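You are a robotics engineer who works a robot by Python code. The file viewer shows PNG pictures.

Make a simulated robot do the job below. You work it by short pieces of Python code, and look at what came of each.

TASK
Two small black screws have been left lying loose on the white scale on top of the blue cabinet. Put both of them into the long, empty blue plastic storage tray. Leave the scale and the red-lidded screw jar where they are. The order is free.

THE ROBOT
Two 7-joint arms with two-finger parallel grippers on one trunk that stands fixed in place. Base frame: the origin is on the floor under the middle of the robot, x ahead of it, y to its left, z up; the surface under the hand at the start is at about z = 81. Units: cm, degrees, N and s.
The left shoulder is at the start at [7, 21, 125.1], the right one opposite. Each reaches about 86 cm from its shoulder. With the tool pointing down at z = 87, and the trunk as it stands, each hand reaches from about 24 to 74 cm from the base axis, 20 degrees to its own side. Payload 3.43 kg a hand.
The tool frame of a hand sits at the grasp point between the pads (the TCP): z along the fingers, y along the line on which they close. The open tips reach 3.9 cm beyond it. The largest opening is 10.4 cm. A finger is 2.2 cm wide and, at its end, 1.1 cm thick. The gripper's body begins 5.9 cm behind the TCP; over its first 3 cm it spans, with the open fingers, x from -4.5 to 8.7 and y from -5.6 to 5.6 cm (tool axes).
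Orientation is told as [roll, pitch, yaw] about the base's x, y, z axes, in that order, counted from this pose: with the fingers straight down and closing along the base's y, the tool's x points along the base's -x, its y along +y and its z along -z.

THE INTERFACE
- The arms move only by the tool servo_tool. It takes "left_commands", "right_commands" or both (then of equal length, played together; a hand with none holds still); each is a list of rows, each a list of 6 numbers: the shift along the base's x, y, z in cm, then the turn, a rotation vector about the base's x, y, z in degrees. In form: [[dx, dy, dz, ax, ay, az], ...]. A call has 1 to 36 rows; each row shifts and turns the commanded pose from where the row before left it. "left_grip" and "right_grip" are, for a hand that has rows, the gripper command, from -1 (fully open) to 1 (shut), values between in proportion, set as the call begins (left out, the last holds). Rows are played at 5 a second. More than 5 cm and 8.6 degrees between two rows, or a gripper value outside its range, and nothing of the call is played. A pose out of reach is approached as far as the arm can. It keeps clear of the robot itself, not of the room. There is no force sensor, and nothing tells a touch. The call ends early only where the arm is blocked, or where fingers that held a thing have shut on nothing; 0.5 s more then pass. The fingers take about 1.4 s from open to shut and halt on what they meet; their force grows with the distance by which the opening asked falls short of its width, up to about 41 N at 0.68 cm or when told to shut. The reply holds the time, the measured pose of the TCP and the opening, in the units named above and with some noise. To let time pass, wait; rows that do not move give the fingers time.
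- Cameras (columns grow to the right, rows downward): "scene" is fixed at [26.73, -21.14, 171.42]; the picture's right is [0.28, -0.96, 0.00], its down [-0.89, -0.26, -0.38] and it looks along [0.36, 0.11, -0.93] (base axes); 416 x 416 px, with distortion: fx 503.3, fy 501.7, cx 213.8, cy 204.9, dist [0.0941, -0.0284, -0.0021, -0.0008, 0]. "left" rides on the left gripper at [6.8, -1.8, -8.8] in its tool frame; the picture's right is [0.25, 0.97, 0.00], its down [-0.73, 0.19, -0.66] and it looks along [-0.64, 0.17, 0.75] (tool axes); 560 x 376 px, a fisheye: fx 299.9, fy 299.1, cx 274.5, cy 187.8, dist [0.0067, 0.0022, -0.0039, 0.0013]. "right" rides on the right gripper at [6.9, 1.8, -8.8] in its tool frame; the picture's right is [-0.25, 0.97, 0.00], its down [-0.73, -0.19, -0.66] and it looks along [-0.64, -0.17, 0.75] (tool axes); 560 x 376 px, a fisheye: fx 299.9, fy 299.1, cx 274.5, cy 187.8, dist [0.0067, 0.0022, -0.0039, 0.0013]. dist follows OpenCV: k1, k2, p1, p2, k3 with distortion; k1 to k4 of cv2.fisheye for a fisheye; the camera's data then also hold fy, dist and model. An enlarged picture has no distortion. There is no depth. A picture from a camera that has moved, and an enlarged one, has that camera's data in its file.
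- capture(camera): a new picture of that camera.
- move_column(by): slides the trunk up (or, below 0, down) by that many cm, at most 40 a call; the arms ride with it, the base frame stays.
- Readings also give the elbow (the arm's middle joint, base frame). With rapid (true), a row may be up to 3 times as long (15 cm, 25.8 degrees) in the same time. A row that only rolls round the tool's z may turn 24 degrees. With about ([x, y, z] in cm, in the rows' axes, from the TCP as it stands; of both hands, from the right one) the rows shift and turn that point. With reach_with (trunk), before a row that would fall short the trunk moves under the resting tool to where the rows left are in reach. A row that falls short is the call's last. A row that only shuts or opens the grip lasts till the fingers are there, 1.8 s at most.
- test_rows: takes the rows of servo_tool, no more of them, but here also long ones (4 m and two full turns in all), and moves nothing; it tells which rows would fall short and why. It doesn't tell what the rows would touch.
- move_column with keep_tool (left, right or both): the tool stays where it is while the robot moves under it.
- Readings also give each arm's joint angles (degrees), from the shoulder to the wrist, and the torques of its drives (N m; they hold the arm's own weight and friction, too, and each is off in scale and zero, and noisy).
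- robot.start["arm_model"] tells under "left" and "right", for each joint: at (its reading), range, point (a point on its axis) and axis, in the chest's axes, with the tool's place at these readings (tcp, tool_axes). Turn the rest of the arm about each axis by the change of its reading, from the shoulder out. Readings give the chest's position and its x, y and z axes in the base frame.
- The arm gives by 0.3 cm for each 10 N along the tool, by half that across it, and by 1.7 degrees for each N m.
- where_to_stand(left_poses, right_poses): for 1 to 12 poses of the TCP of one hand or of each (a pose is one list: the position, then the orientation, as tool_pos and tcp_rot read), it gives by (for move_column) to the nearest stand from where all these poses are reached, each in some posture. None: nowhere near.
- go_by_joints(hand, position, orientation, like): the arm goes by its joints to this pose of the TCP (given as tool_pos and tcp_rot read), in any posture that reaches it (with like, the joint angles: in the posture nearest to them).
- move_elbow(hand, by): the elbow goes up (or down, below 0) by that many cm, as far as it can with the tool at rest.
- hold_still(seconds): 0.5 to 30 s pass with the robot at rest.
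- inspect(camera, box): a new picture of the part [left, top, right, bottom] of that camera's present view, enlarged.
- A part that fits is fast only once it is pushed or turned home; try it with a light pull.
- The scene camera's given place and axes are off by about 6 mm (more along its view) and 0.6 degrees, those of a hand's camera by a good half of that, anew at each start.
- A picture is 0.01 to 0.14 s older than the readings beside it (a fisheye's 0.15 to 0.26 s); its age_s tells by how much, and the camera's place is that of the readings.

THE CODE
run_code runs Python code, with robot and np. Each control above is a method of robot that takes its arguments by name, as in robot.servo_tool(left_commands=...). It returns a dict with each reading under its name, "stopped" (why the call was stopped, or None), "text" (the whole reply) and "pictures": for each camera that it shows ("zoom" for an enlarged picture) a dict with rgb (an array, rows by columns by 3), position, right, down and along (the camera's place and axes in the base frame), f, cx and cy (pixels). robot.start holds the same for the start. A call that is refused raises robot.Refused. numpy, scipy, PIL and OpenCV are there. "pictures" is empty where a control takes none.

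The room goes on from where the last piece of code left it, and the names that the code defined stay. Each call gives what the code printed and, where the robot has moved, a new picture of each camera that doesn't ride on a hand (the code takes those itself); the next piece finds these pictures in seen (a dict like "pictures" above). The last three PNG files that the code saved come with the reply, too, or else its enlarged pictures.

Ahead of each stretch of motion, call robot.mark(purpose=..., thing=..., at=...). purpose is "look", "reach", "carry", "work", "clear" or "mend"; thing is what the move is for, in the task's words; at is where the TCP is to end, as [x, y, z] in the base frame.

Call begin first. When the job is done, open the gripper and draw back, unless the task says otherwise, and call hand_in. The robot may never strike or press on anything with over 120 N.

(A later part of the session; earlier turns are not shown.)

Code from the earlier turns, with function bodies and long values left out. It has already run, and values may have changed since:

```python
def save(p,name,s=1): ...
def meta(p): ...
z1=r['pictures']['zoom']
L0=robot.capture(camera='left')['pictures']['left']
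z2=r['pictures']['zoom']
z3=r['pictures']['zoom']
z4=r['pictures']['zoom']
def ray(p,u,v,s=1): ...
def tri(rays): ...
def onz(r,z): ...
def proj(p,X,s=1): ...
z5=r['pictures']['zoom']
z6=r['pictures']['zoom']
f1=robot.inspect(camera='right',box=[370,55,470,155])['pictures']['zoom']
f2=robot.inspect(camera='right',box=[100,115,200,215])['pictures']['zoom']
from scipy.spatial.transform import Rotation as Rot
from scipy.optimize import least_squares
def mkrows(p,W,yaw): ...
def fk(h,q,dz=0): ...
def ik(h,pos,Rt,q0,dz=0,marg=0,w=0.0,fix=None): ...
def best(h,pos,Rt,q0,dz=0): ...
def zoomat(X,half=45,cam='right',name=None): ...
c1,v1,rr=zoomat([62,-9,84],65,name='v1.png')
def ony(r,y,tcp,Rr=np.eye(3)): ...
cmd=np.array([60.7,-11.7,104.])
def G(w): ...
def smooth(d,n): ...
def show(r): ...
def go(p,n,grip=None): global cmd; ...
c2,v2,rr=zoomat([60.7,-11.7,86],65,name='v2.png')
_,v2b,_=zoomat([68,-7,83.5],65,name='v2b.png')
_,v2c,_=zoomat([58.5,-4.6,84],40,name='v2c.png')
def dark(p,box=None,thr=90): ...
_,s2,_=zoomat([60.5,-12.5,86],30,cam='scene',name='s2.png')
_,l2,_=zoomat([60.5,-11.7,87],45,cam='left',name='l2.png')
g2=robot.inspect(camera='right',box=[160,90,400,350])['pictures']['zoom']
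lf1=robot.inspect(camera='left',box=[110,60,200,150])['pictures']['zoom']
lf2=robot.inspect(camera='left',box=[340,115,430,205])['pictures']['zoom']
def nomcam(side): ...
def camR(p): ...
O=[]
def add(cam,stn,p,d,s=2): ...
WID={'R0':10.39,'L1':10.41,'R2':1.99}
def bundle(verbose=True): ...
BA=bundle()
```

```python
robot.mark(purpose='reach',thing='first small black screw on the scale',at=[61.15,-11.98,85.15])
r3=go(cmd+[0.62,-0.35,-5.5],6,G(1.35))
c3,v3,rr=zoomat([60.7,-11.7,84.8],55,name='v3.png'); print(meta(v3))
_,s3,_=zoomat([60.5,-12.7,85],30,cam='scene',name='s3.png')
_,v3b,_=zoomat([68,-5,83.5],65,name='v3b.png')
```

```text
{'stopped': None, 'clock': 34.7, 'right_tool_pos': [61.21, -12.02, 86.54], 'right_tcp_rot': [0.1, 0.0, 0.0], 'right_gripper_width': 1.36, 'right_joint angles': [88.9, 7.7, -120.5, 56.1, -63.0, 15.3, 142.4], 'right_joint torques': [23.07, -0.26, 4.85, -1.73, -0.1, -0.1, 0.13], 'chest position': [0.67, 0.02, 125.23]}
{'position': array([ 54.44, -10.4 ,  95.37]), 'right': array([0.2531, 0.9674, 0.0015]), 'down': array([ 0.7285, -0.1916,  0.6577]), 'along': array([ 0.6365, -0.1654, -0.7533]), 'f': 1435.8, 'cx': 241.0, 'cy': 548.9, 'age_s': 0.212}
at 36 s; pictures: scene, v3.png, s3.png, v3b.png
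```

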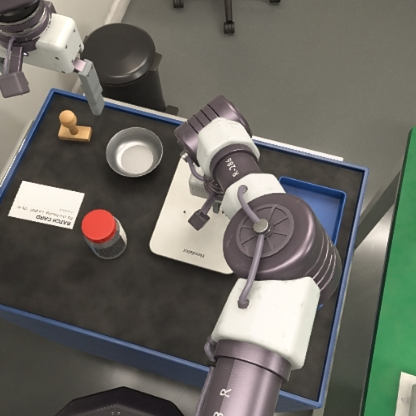

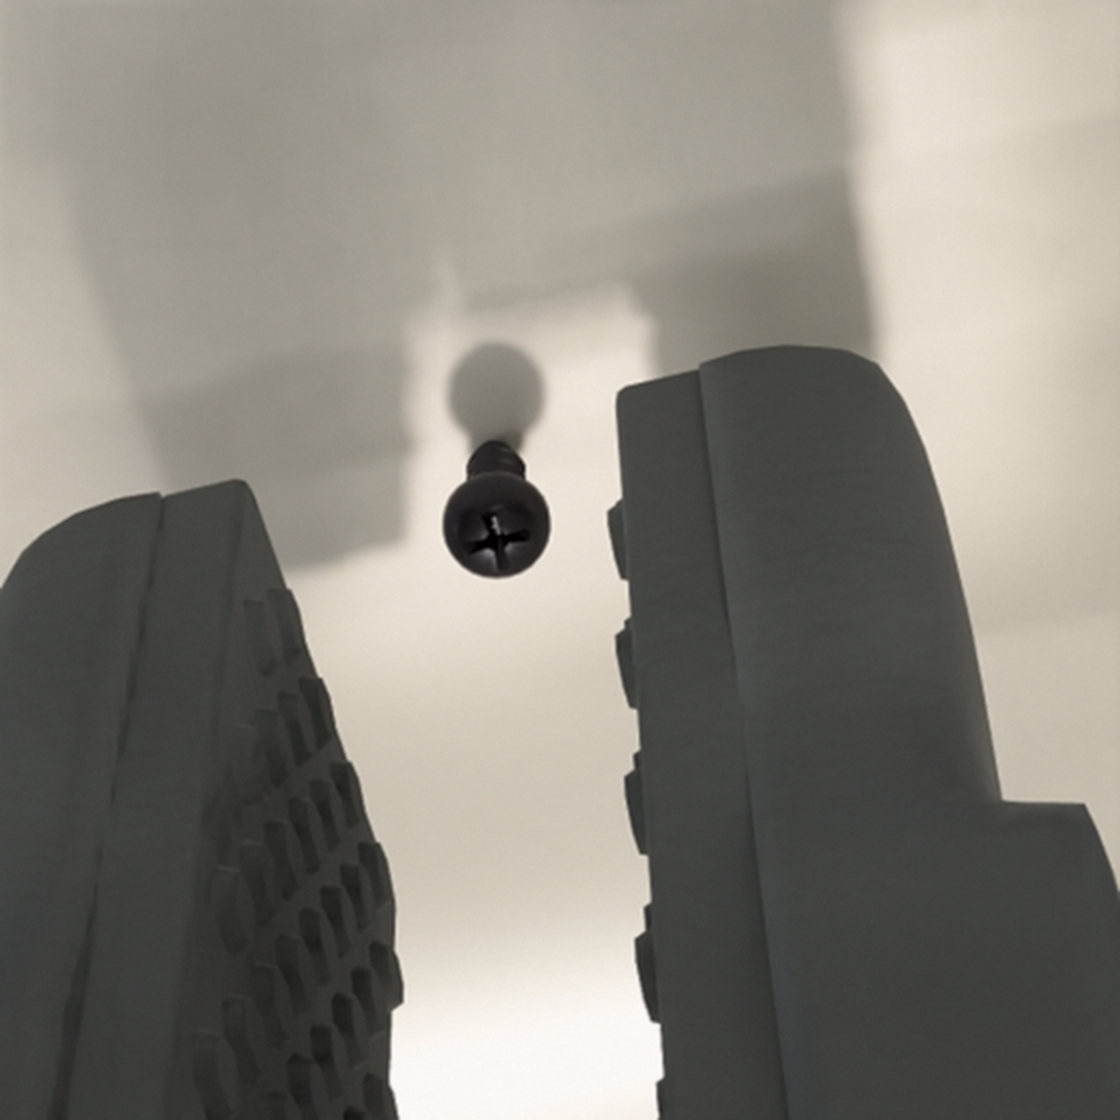

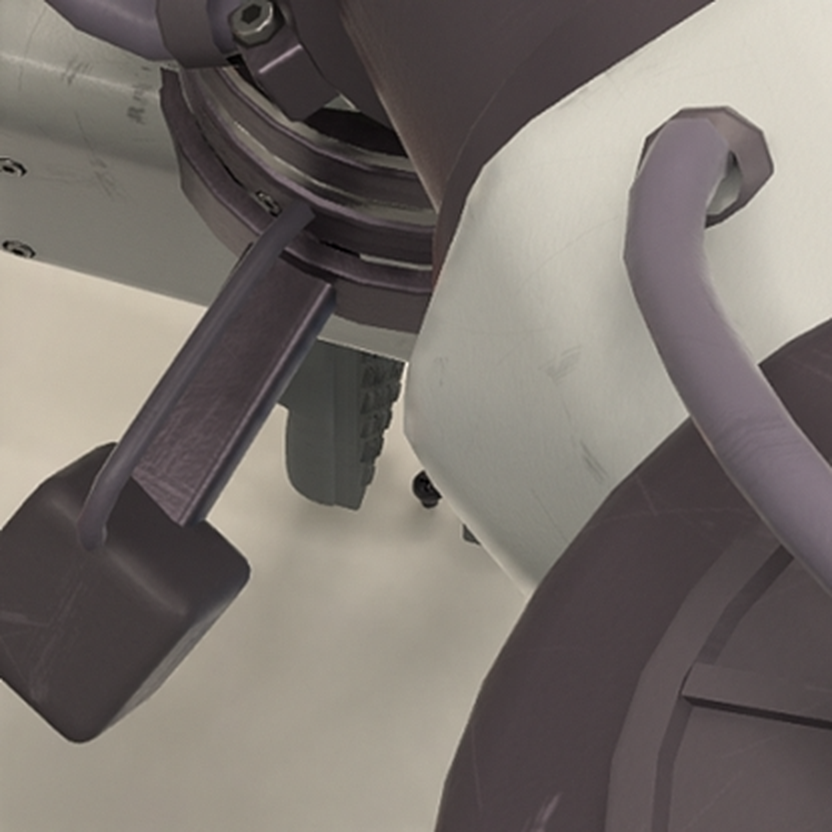

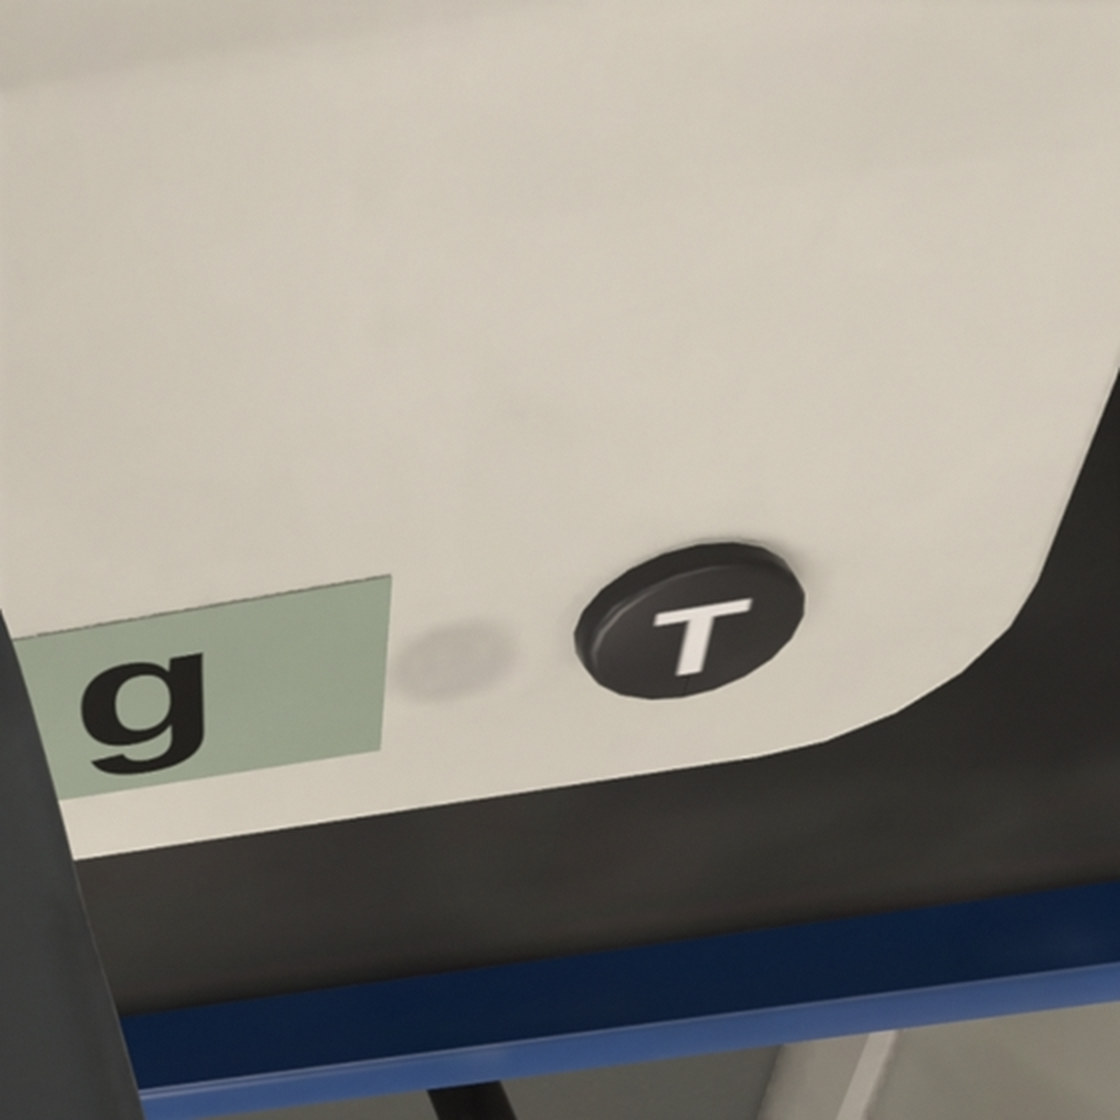

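```python
WID['R3']=1.36
add('right','R3',v3,{'B':(497,540),'f:R3:L:n':(616,390),'f:R3:R:n':(246,476),'f:R3:R:f':(397,905)})
add('right','R3',v3b,{'D':(392,574),'D2':(380,750),'T':(696,637)})
add('scene','S',s3,{'f:R3:L:n':(359,510),'f:R3:R:n':(463,539)})
BA=bundle(); print(BA['rel']('B','f:R3:C:c'),BA['rel']('St','f:R3:C:c'))
```

```text
cost 52.9 n 109
scene [ 0.01 -0.07 -0.13  0.59 -0.38  0.12]
left [-0.14 -0.09  0.22 -0.17  0.16 -0.03]
right [-0.07 -0.14  1.27 -0.14 -0.    0.02]
R0 [0.02 0.06 0.02 0.06 0.01 0.04] [ 51.84 -33.53 115.83]
L0 [-0.02  0.01 -0.01  0.01  0.03  0.01] [ 60.53  11.85 114.93]
R1 [ 0.01 -0.11  0.02 -0.09 -0.02 -0.11] [ 60.65 -11.72 104.  ]
R2 [-0.02 -0.09 -0.02 -0.02  0.    0.06] [ 60.52 -11.67  92.04]
L1 [ 0.05  0.02  0.01  0.   -0.06  0.03] [ 60.5   11.96 114.9 ]
R3 [-0.03  0.12 -0.02  0.03 -0.01 -0.01] [ 61.28 -12.07  86.56]
finger [ 1.067e+00  6.600e-02  3.873e+00  1.860e-01 -1.000e-03]
A [59.2  -5.05 83.53]
B [ 61.2  -12.04  83.53]
D [68.4  -6.05 82.84]
D2 [70.77 -6.06 82.87]
D3 [ 68.41 -12.04  82.84]
D4 [ 70.79 -12.05  82.86]
St [ 62.2  -13.81  82.86]
T [69.56 -3.58 83.11]
(array([-0.08,  0.02, -0.84]), array([0.03, 0.01, 0.06])) (array([ 0.92, -1.74, -1.51]), array([0.05, 0.04, 0.07]))
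at 36 s; pictures: none, as the robot has not moved
```

```python
r4=go(cmd+[-0.05,0.02,-1.40],4)
c4,v4,rr=zoomat([60.7,-11.7,83.6],55,name='v4.png'); print(meta(v4))
_,v4b,_=zoomat([68,-5,83.5],65,name='v4b.png')
```

```text
{'stopped': None, 'clock': 39.4, 'right_tool_pos': [61.26, -11.93, 85.08], 'right_tcp_rot': [0.1, -0.1, 0.1], 'right_gripper_width': 1.36, 'right_joint angles': [87.1, 7.1, -120.8, 54.2, -62.0, 14.9, 141.7], 'right_joint torques': [21.73, -1.21, 4.27, -2.05, -0.19, -0.06, 0.16], 'chest position': [0.65, 0.03, 125.24]}
{'position': array([ 54.27, -10.11,  93.83]), 'right': array([0.2531, 0.9674, 0.0011]), 'down': array([ 0.7275, -0.191 ,  0.659 ]), 'along': array([ 0.6377, -0.166 , -0.7522]), 'f': 1454.1, 'cx': 272.0, 'cy': 504.3, 'age_s': 0.204}
at 40 s; pictures: scene, v4.png, v4b.png
```

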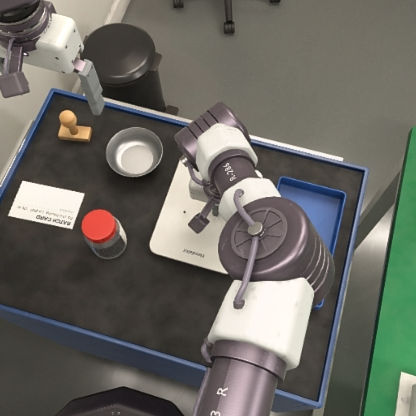

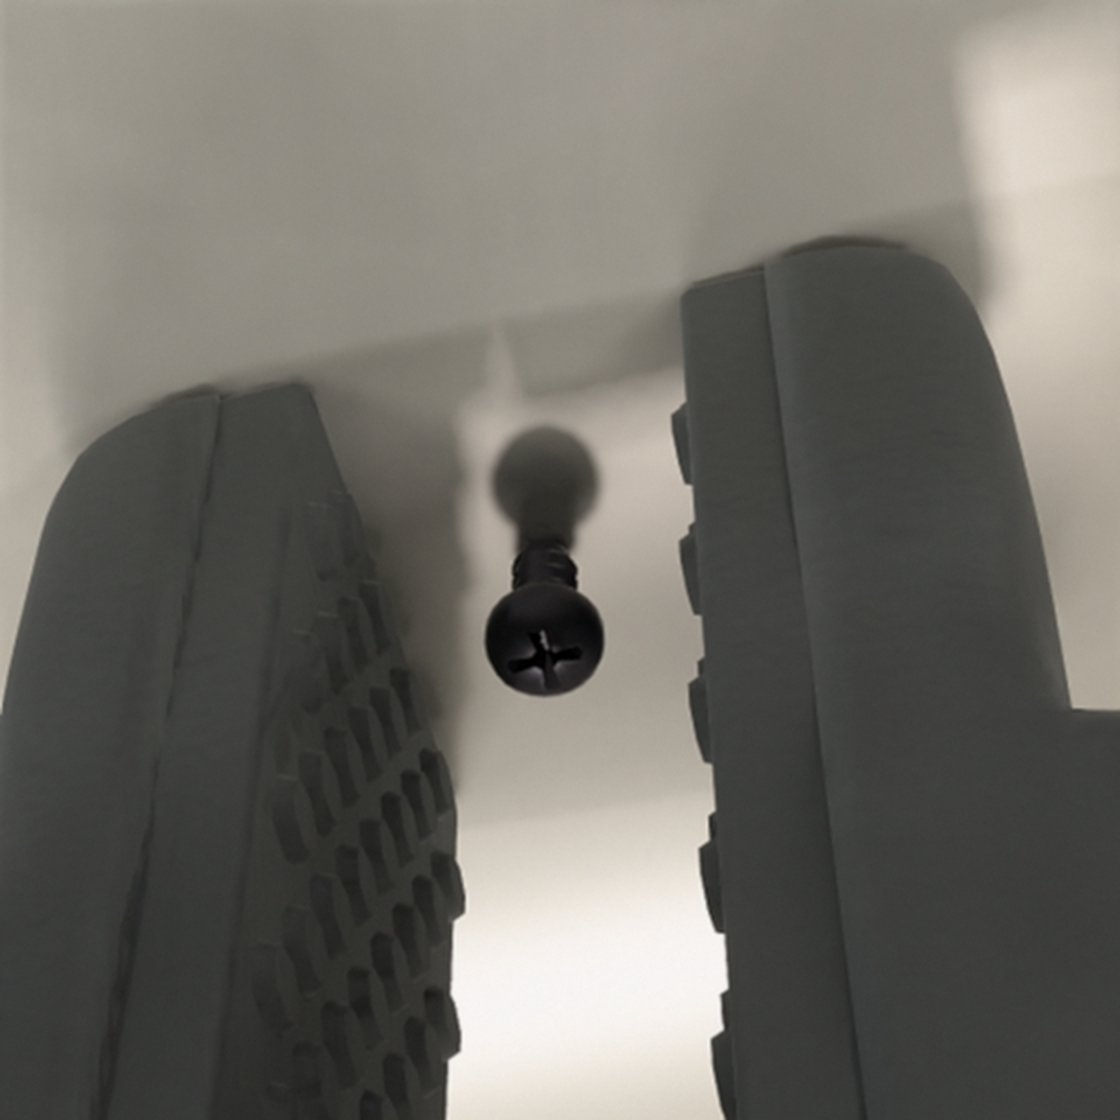

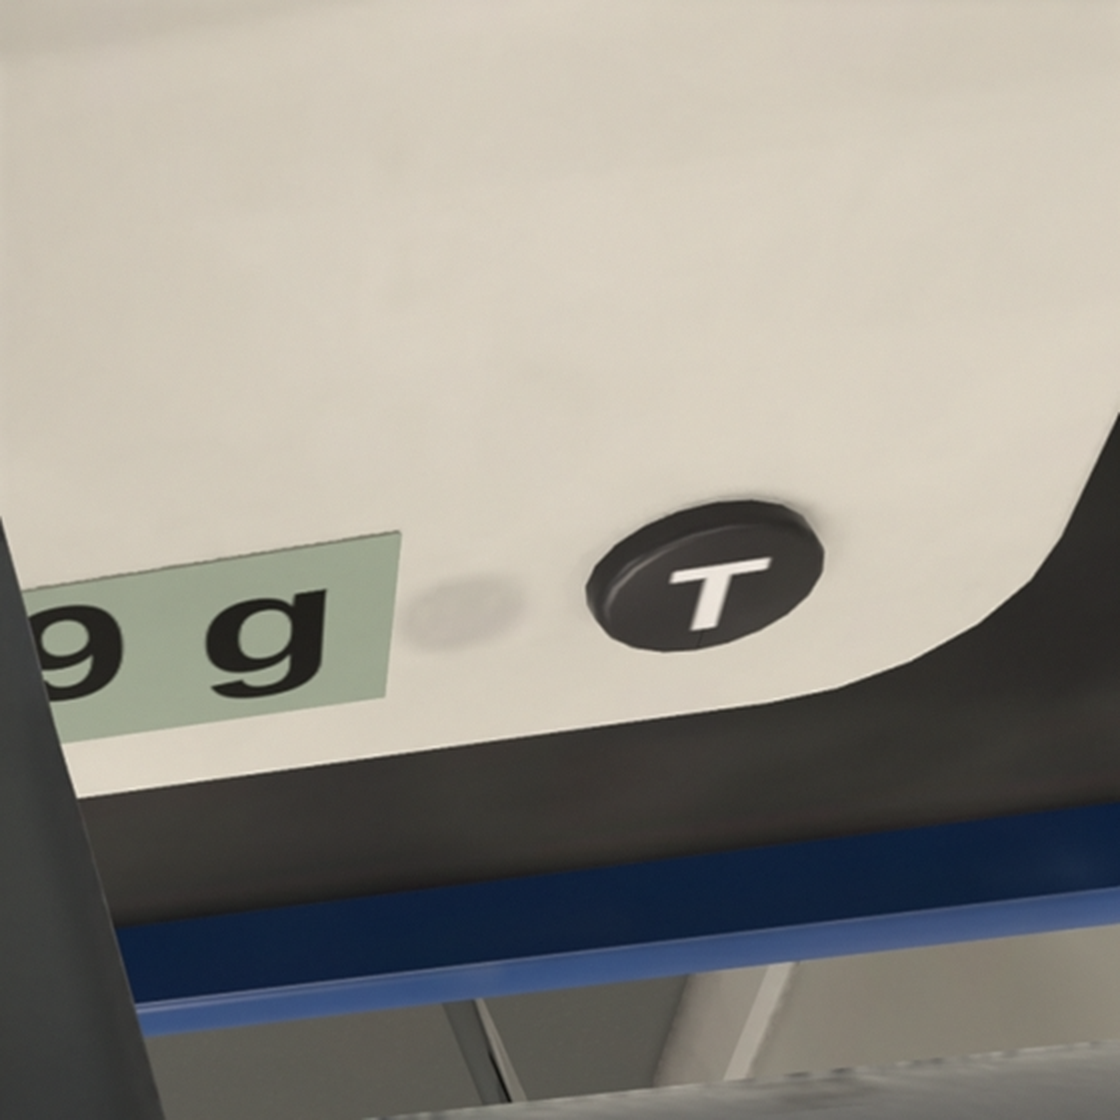

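```python
_,l4,_=zoomat([66,-9,83],45,cam='left',name='l4.png')
r5=robot.servo_tool(right_commands=[[0,0,0,0,0,0]],right_grip=1); show(r5)
c5,v5,rr=zoomat([60.7,-11.7,83.6],55,name='v5.png')
_,l5,_=zoomat([66,-9,83],45,cam='left',name='l5.png')
```

```text
{'stopped': None, 'clock': 44.0, 'right_tool_pos': [61.24, -11.92, 84.86], 'right_tcp_rot': [0.0, 0.0, 0.1], 'right_gripper_width': 0.43, 'right_joint angles': [87.0, 7.0, -120.9, 54.0, -62.0, 15.0, 141.7], 'right_joint torques': [23.13, -0.03, 4.53, -1.82, -0.14, -0.13, 0.1], 'chest position': [0.67, 0.02, 125.23]}
at 45 s; pictures: scene, l4.png, v5.png, l5.png
```

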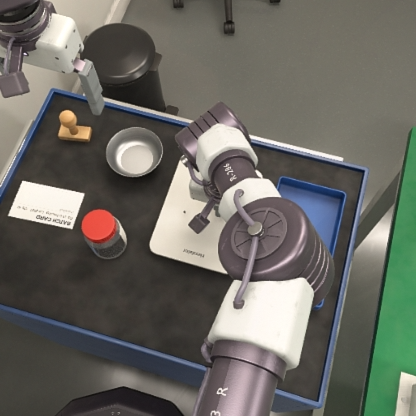

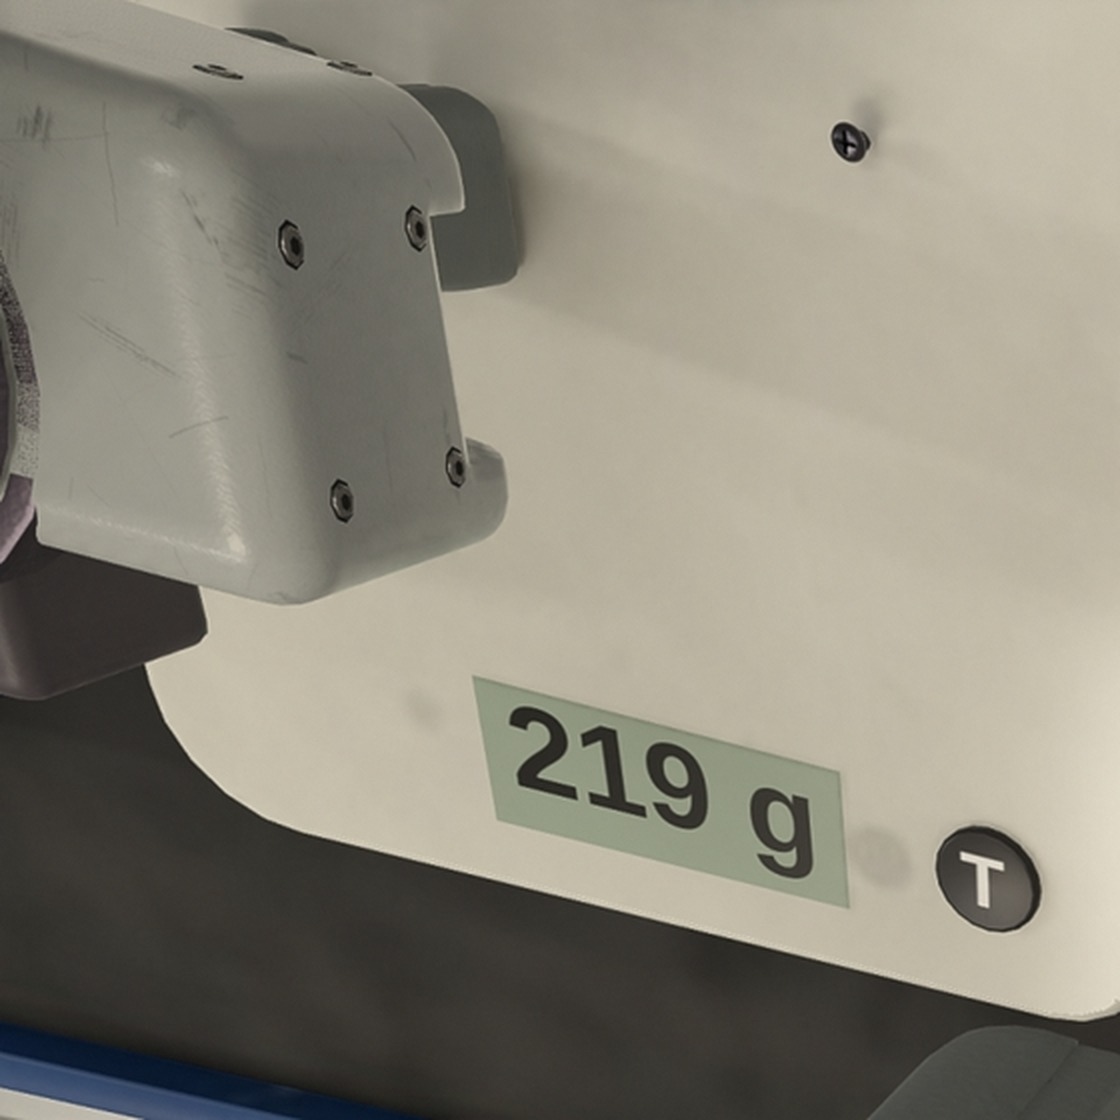

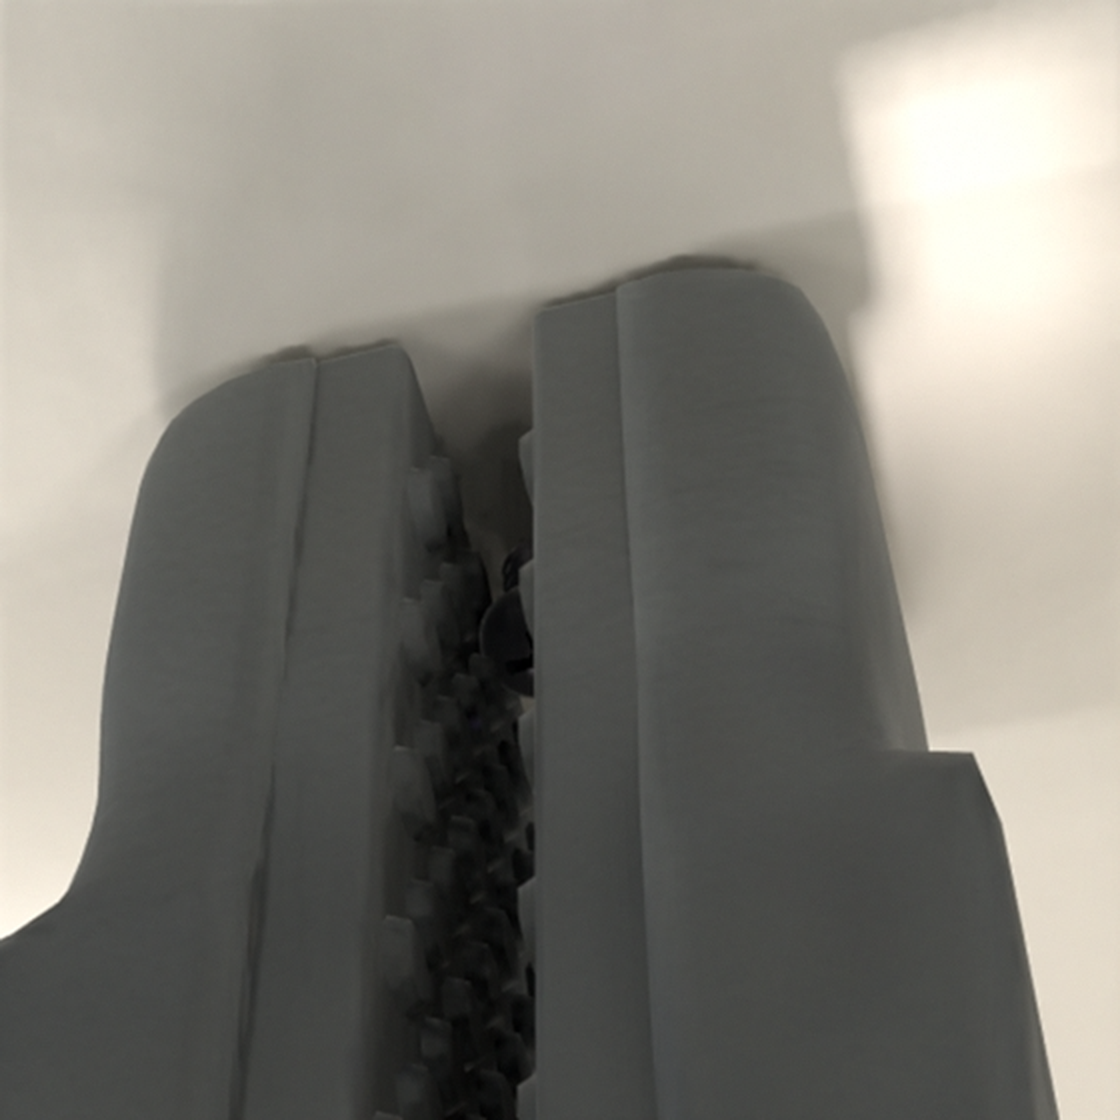

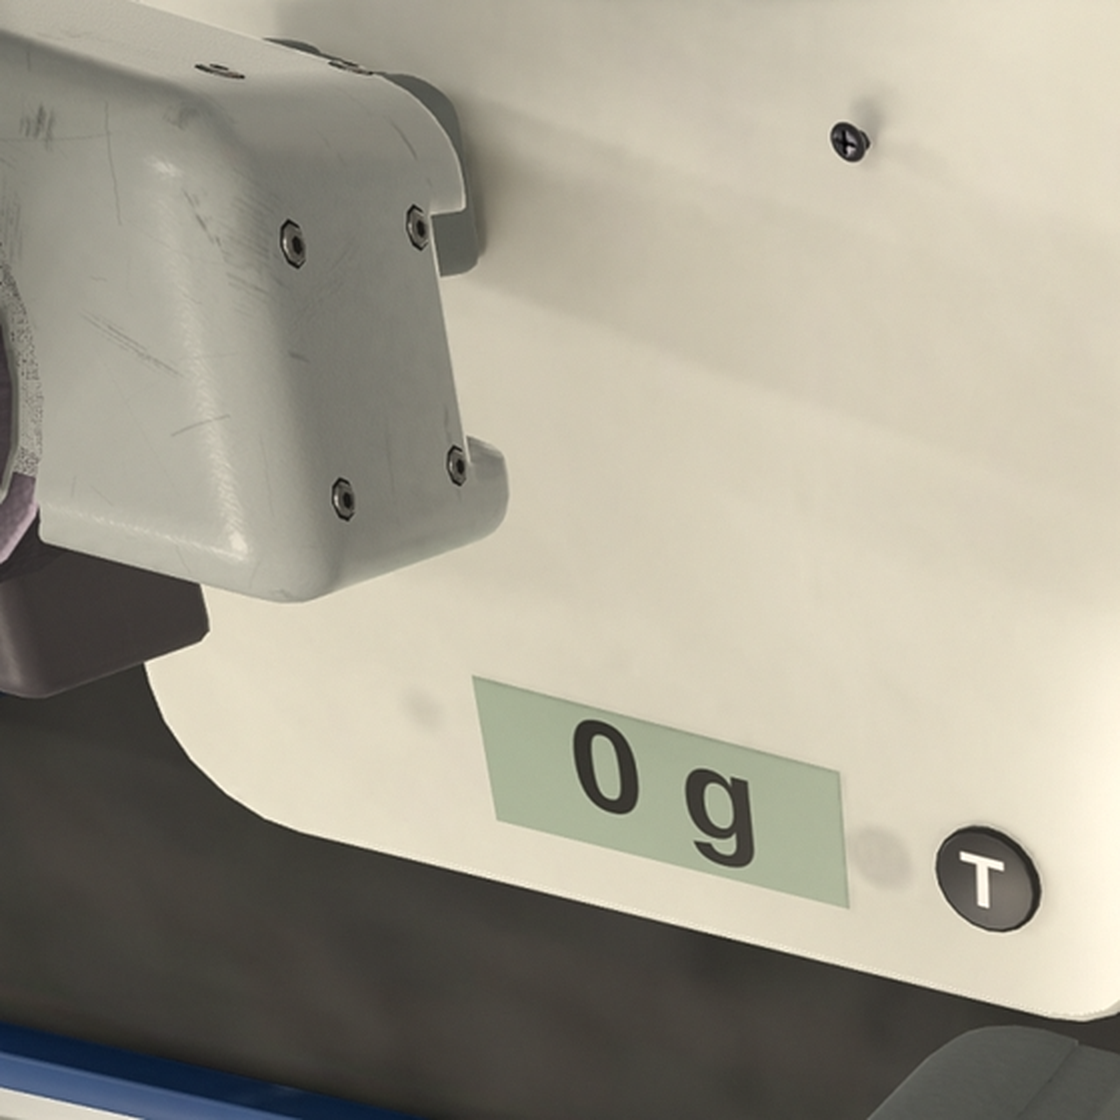

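```python
def cray(stn,p,u,v,s=2):
    c,R=BA['camp'](stn); q=dict(p); q.update(position=c,right=R[:,0],down=R[:,1],along=R[:,2]); return ray(q,u,v,s)
print('rim far-left',tri([cray('S',z5,257,67),cray('R0',z6,810,922),cray('L0',L0,110,132)]))
print('rim near-right',tri([cray('S',z5,480,783),cray('R0',z6,160,80)]))
print('rim far-right',tri([cray('R0',z6,357,1015),cray('L0',L0,9,127)]))
print('floor far-left',tri([cray('S',z5,255,105),cray('R0',z6,777,870)]))
print('floor far-right',tri([cray('L0',L0,24,113),cray('R0',z6,362,964)]))
for z in (80.6,81,81.4,81.8): print(onz(cray('R0',z6,777,870),z),onz(cray('R0',z6,777,500),z),onz(cray('R0',z6,570,918),z),onz(cray('L0',z4,100,665),z))
for z in (83.5,84,84.5): print(onz(cray('R0',z6,808,500),z),onz(cray('R0',z6,590,968),z),onz(cray('S',z5,97,672),z))
print(cmd)
```

```text
rim far-left (array([ 71.17, -20.74,  84.08]), [0.08, 0.05, 0.04])
rim near-right (array([ 48.62, -33.11,  84.99]), [0.07, 0.07])
rim far-right (array([ 71.43, -33.32,  83.6 ]), [0.13, 0.13])
floor far-left (array([ 70.75, -20.99,  81.82]), [0.0, 0.0])
floor far-right (array([ 70.82, -32.91,  81.83]), [0.09, 0.09])
[ 71.48 -20.67  80.6 ] [ 61.1  -20.48  80.6 ] [ 71.51 -26.66  80.6 ] [ 71.04 -21.09  80.6 ]
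[ 71.24 -20.78  81.  ] [ 60.96 -20.59  81.  ] [ 71.27 -26.71  81.  ] [ 70.88 -20.8   81.  ]
[ 71.   -20.88  81.4 ] [ 60.82 -20.7   81.4 ] [ 71.03 -26.76  81.4 ] [ 70.72 -20.51  81.4 ]
[ 70.76 -20.99  81.8 ] [ 60.67 -20.8   81.8 ] [ 70.79 -26.81  81.8 ] [ 70.56 -20.22  81.8 ]
[ 60.25 -20.56  83.5 ] [ 71.5  -26.63  83.5 ] [ 48.97 -20.89  83.5 ]
[ 60.07 -20.7   84.  ] [ 71.18 -26.69  84.  ] [ 48.84 -20.89  84.  ]
[ 59.88 -20.85  84.5 ] [ 70.86 -26.76  84.5 ] [ 48.72 -20.89  84.5 ]
[ 61.27 -12.03  85.1 ]
at 45 s; pictures: none, as the robot has not moved
```

```python
def arc(p,zc,n,grip=None):
    global cmd
    a=cmd.copy(); b=np.array(p,float)
    P=np.array([a,[a[0],a[1],(a[2]+zc)/2+1],[a[0],a[1],zc],[b[0],b[1],zc],[b[0],b[1],(b[2]+zc)/2+1],b])
    from math import comb
    t=np.linspace(0,1,400); C=sum(comb(5,i)*((1-t)**(5-i)*t**i)[:,None]*P[i] for i in range(6))
    L=np.r_[0,np.cumsum(np.linalg.norm(np.diff(C,axis=0),axis=1))]
    u=np.linspace(0,1,n+1); s=u*u*(3-2*u)*L[-1]
    Q=np.array([np.interp(s,L,C[:,k]) for k in range(3)]).T
    rows=[[float(x) for x in d]+[0,0,0] for d in np.diff(Q,axis=0)]
    tx=robot.test_rows(right_commands=rows)['text']; print(tx, 'top',Q[:,2].max().round(1))
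    if 'would fall short' in tx: return None
    kw={} if grip is None else {'right_grip':grip}
    r=robot.servo_tool(right_commands=rows,**kw); cmd=b; show(r); return r
robot.mark(purpose='carry',thing='first screw into the blue storage tray',at=[61.3,-27,84.1])
r6=arc([61.3,-27,84.2],91,16)
c6,v6,rr=zoomat([60.7,-26.7,82.6],55,name='v6.png'); save(c6,'c6.png',2)
```

```text
every row is in reach top 89.9
{'stopped': None, 'clock': 49.2, 'right_tool_pos': [61.13, -27.0, 84.23], 'right_tcp_rot': [0.1, 0.0, 0.1], 'right_gripper_width': 0.43, 'right_joint angles': [87.5, 22.9, -123.6, 56.3, -58.7, 16.1, 128.8], 'right_joint torques': [22.15, -1.02, 5.0, -2.31, -0.25, 0.05, 0.17], 'chest position': [0.68, -0.09, 125.13]}
at 49 s; pictures: scene, v6.png, c6.png
```

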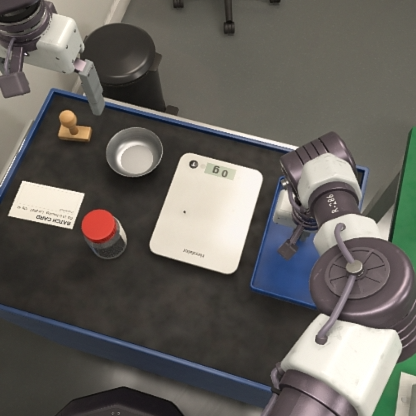

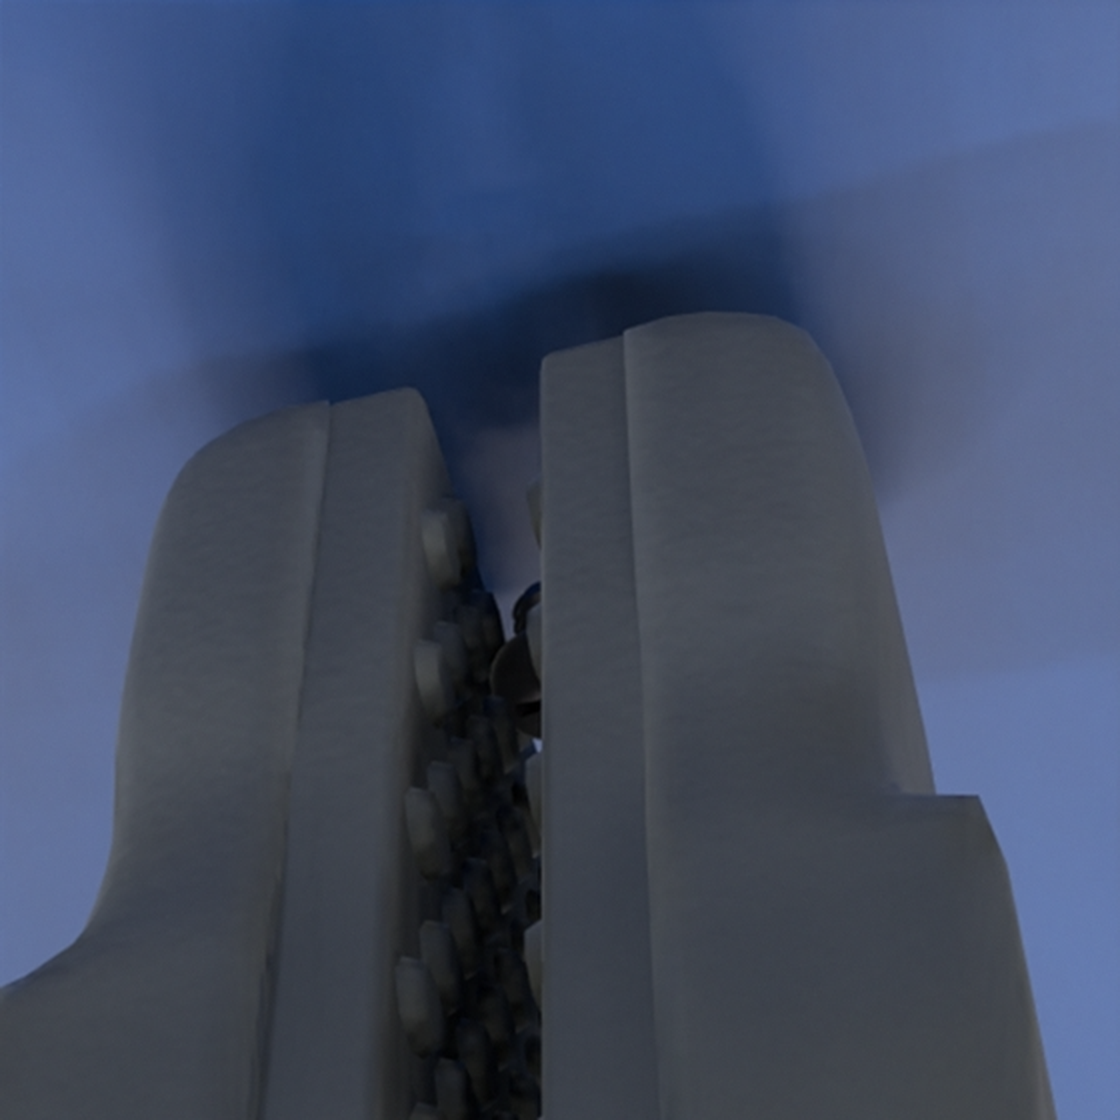

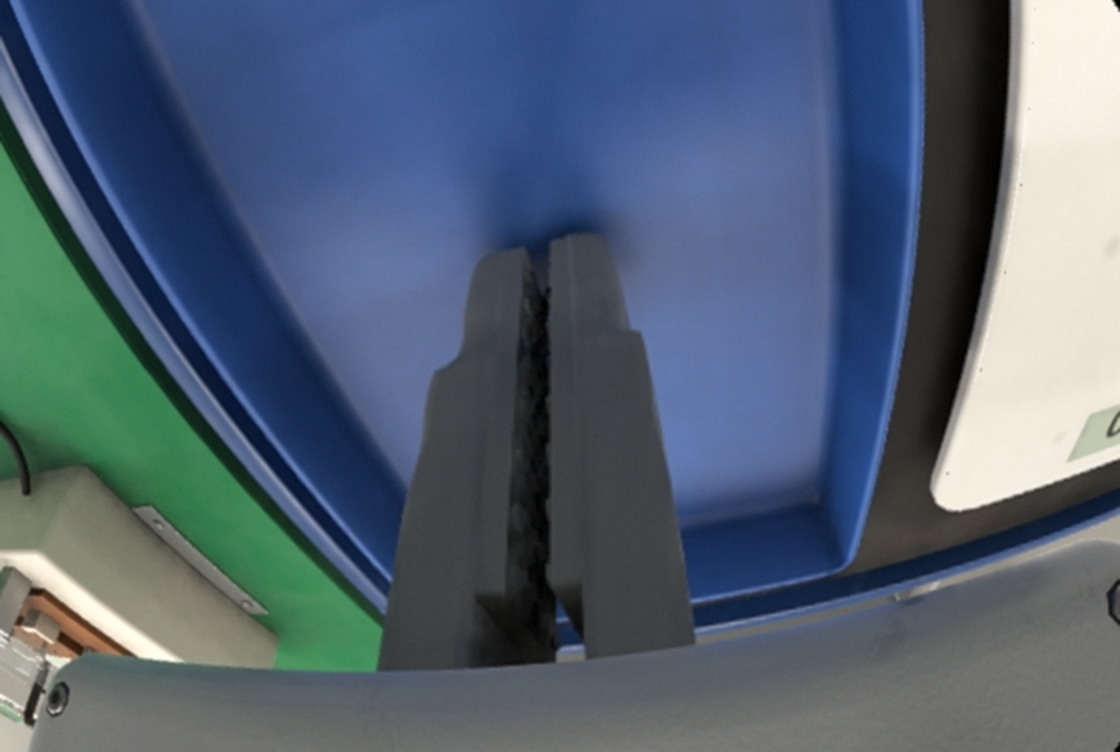

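```python
robot.mark(purpose='carry',thing='first screw into the blue storage tray',at=[61.3,-27,83.7])
go(cmd+[0,0,-0.5],2)
robot.mark(purpose='clear',thing='first screw, let go in the blue tray',at=[61.3,-27,83.7])
r7=robot.servo_tool(right_commands=[[0,0,0,0,0,0]],right_grip=G(1.35)); show(r7)
c7,v7,rr=zoomat([60.7,-26.7,82.1],55,name='v7.png')
```

```text
{'stopped': None, 'clock': 50.2, 'right_tool_pos': [61.31, -26.92, 83.65], 'right_tcp_rot': [0.1, 0.0, 0.1], 'right_gripper_width': 0.43, 'right_joint angles': [86.8, 22.5, -123.7, 55.4, -58.3, 16.2, 128.5], 'right_joint torques': [22.05, -0.45, 4.48, -2.04, -0.12, -0.15, 0.09], 'chest position': [0.69, -0.08, 125.13]}
{'stopped': None, 'clock': 50.8, 'right_tool_pos': [61.27, -26.93, 83.65], 'right_tcp_rot': [0.1, 0.0, 0.1], 'right_gripper_width': 1.37, 'right_joint angles': [86.8, 22.5, -123.7, 55.5, -58.3, 16.2, 128.5], 'right_joint torques': [22.12, 0.29, 4.43, -1.99, -0.24, -0.08, 0.15], 'chest position': [0.67, -0.08, 125.13]}
at 51 s; pictures: scene, v7.png
```

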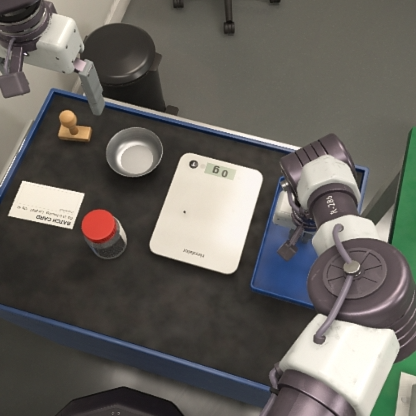

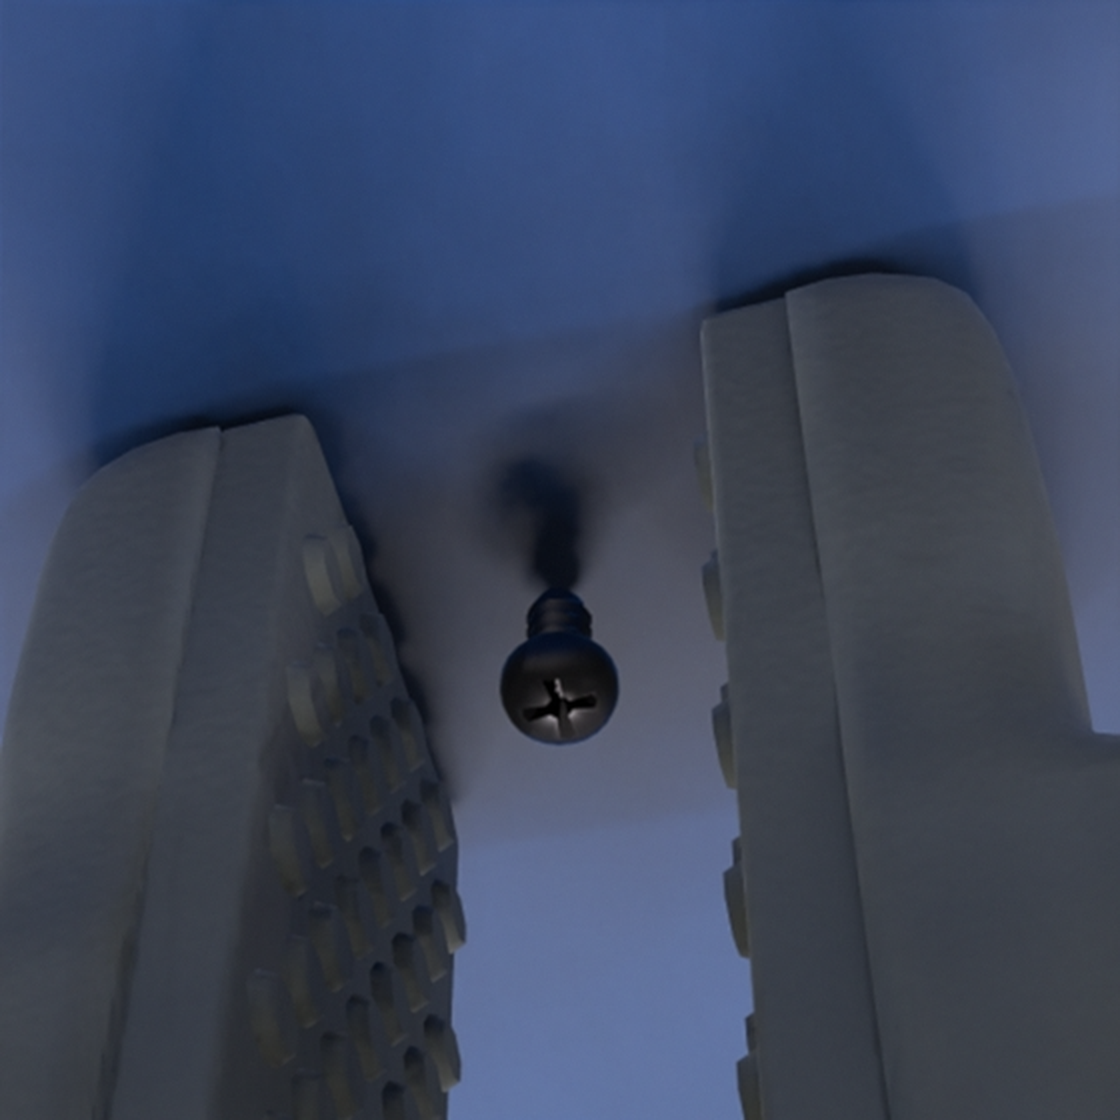

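```python
robot.mark(purpose='reach',thing='second small black screw on the scale',at=[59.2,-5.05,85.2])
r8=arc([59.25,-5.03,86.4],92,18)
c8,v8,rr=zoomat([58.7,-4.7,84.8],55,name='v8.png'); print(meta(v8))
_,s8,_=zoomat([61,-28,82],60,cam='scene',name='s8.png')
_,v8b,_=zoomat([68,-8,83.5],110,name='v8b.png')
```

```text
every row is in reach top 90.8
{'stopped': None, 'clock': 55.7, 'right_tool_pos': [59.18, -4.96, 86.34], 'right_tcp_rot': [0.1, 0.0, 0.1], 'right_gripper_width': 1.37, 'right_joint angles': [87.8, 1.3, -117.2, 56.9, -65.4, 12.4, 148.9], 'right_joint torques': [22.71, -0.34, 5.41, -1.44, -0.13, 0.01, 0.1], 'chest position': [0.62, 0.09, 125.04]}
{'position': array([52.31, -3.26, 95.13]), 'right': array([ 2.505e-01,  9.682e-01, -2.000e-04]), 'down': array([ 0.7305, -0.1889,  0.6563]), 'along': array([ 0.6353, -0.1645, -0.7545]), 'f': 1450.8, 'cx': 256.1, 'cy': 514.4, 'age_s': 0.213}
at 57 s; pictures: scene, v8.png, s8.png, v8b.png
```

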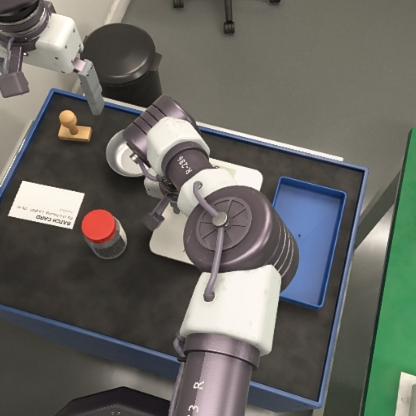

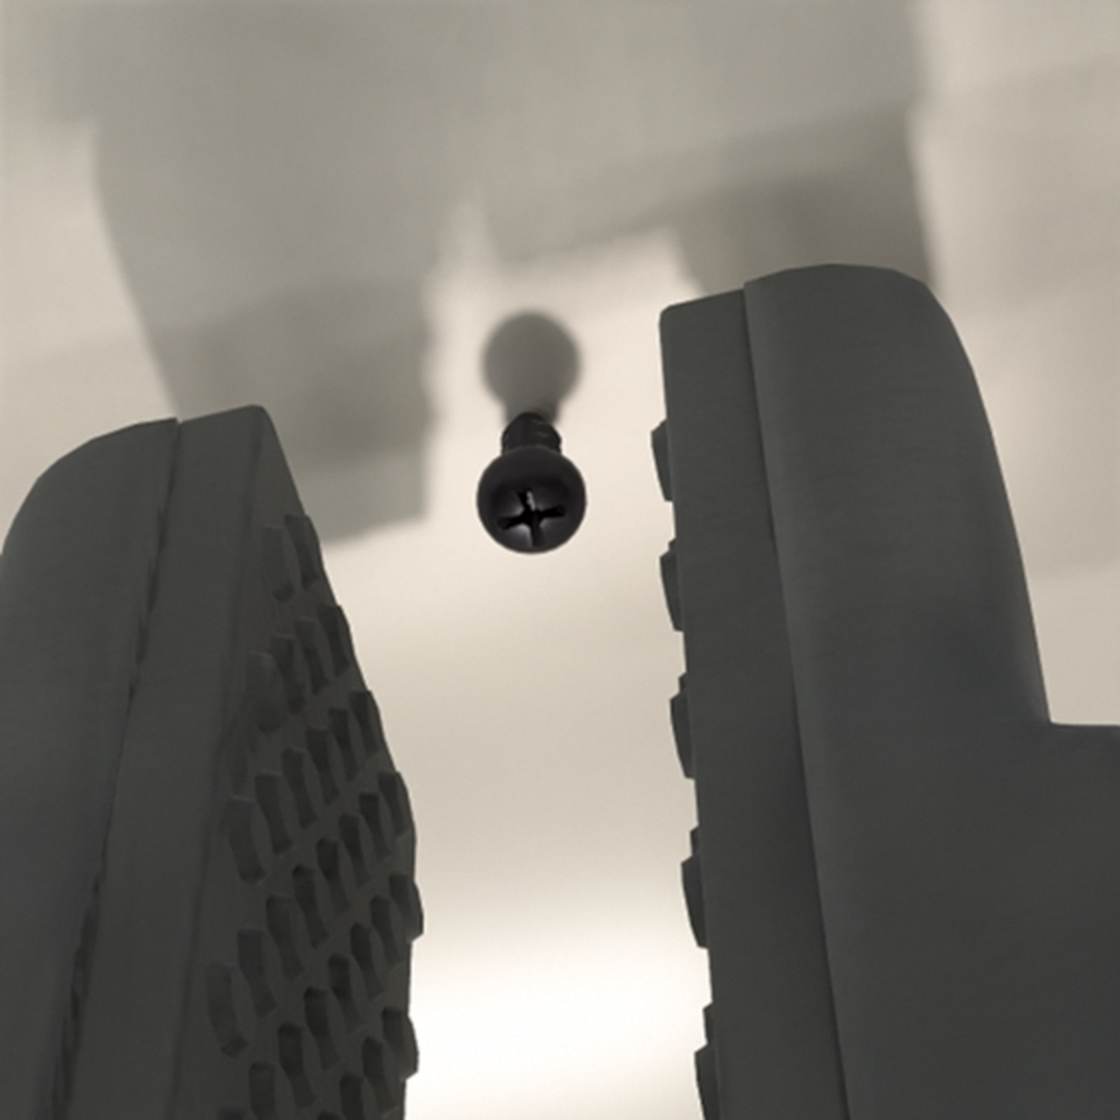

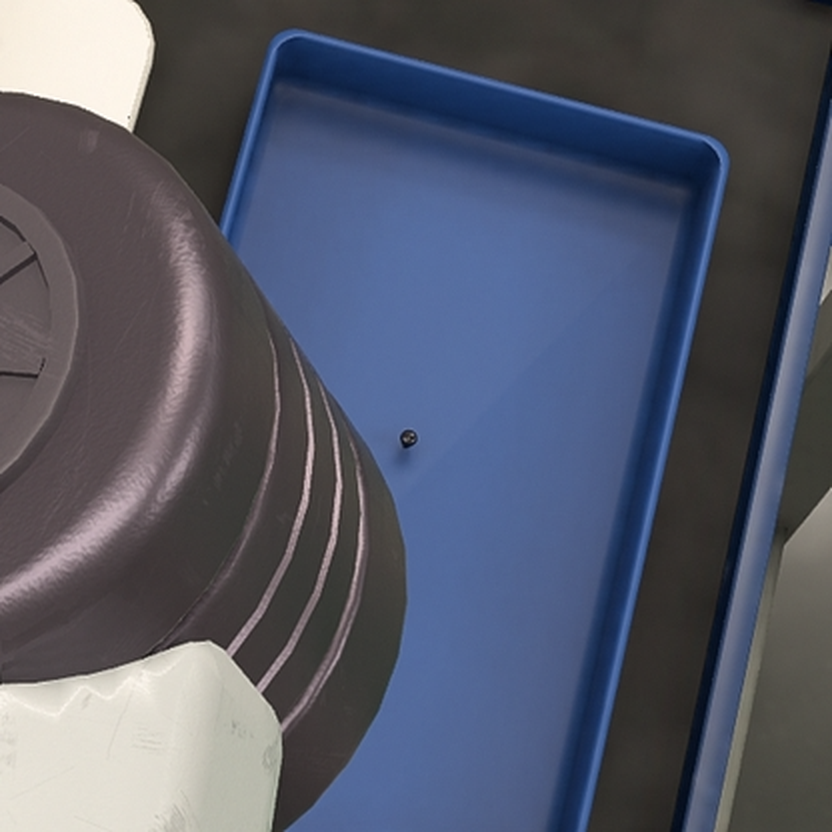

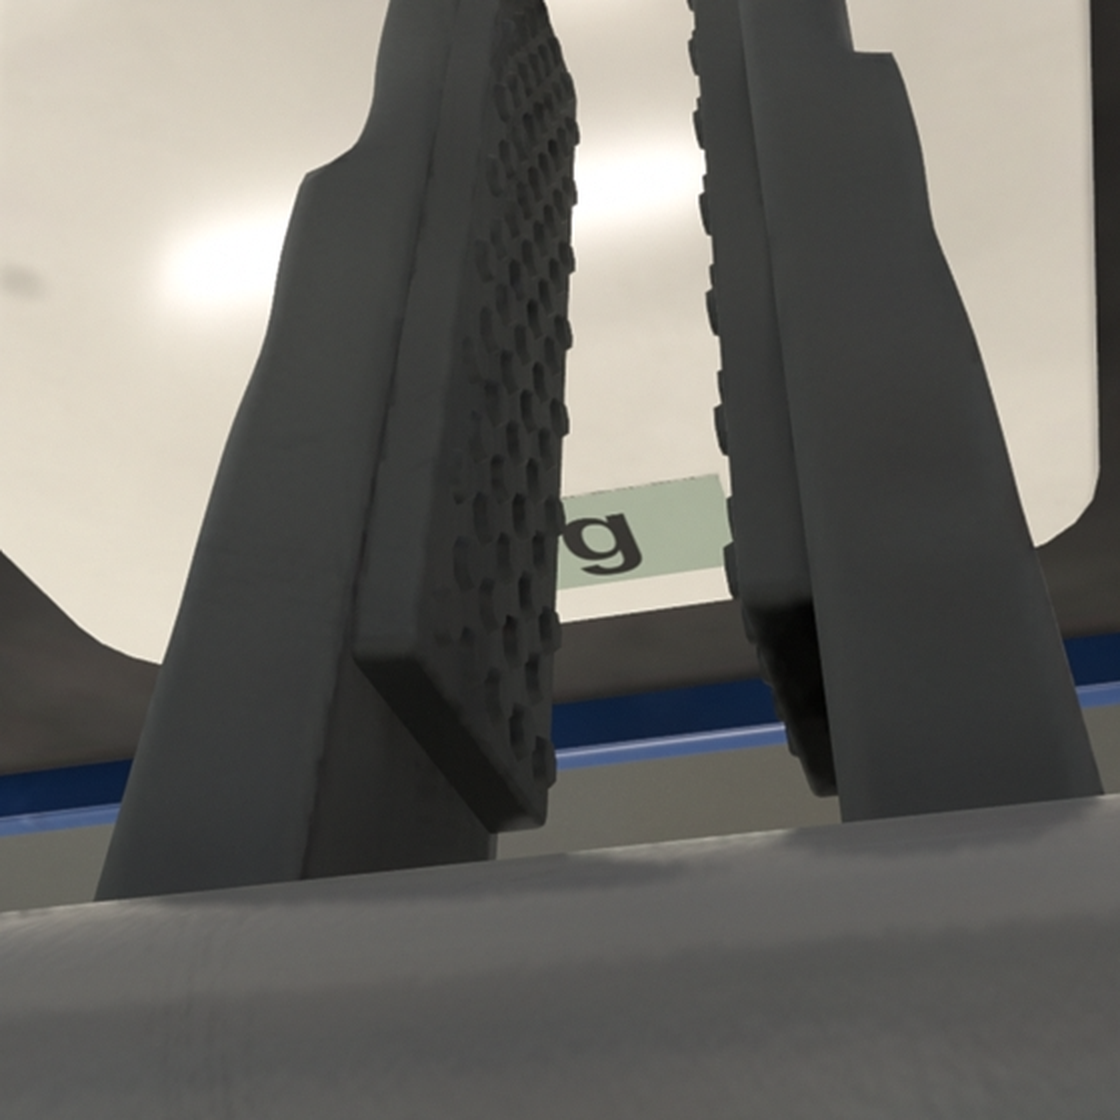

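```python
WID['R8']=1.42
add('right','R8',v8,{'A':(531,518),'f:R8:L:n':(659,310),'f:R8:R:n':(263,402),'f:R8:R:f':(416,835)})
add('right','R8',v8b,{'D':(718,473),'St':(20,282)})
BA=bundle(False); print(BA['rel']('A','f:R8:C:c'),BA['rel']('B','f:R3:C:c'))
```

```text
(array([ 0.07, -0.01, -0.67]), array([0.04, 0.01, 0.07])) (array([-0.08,  0.02, -0.84]), array([0.03, 0.01, 0.05]))
at 57 s; pictures: none, as the robot has not moved
```

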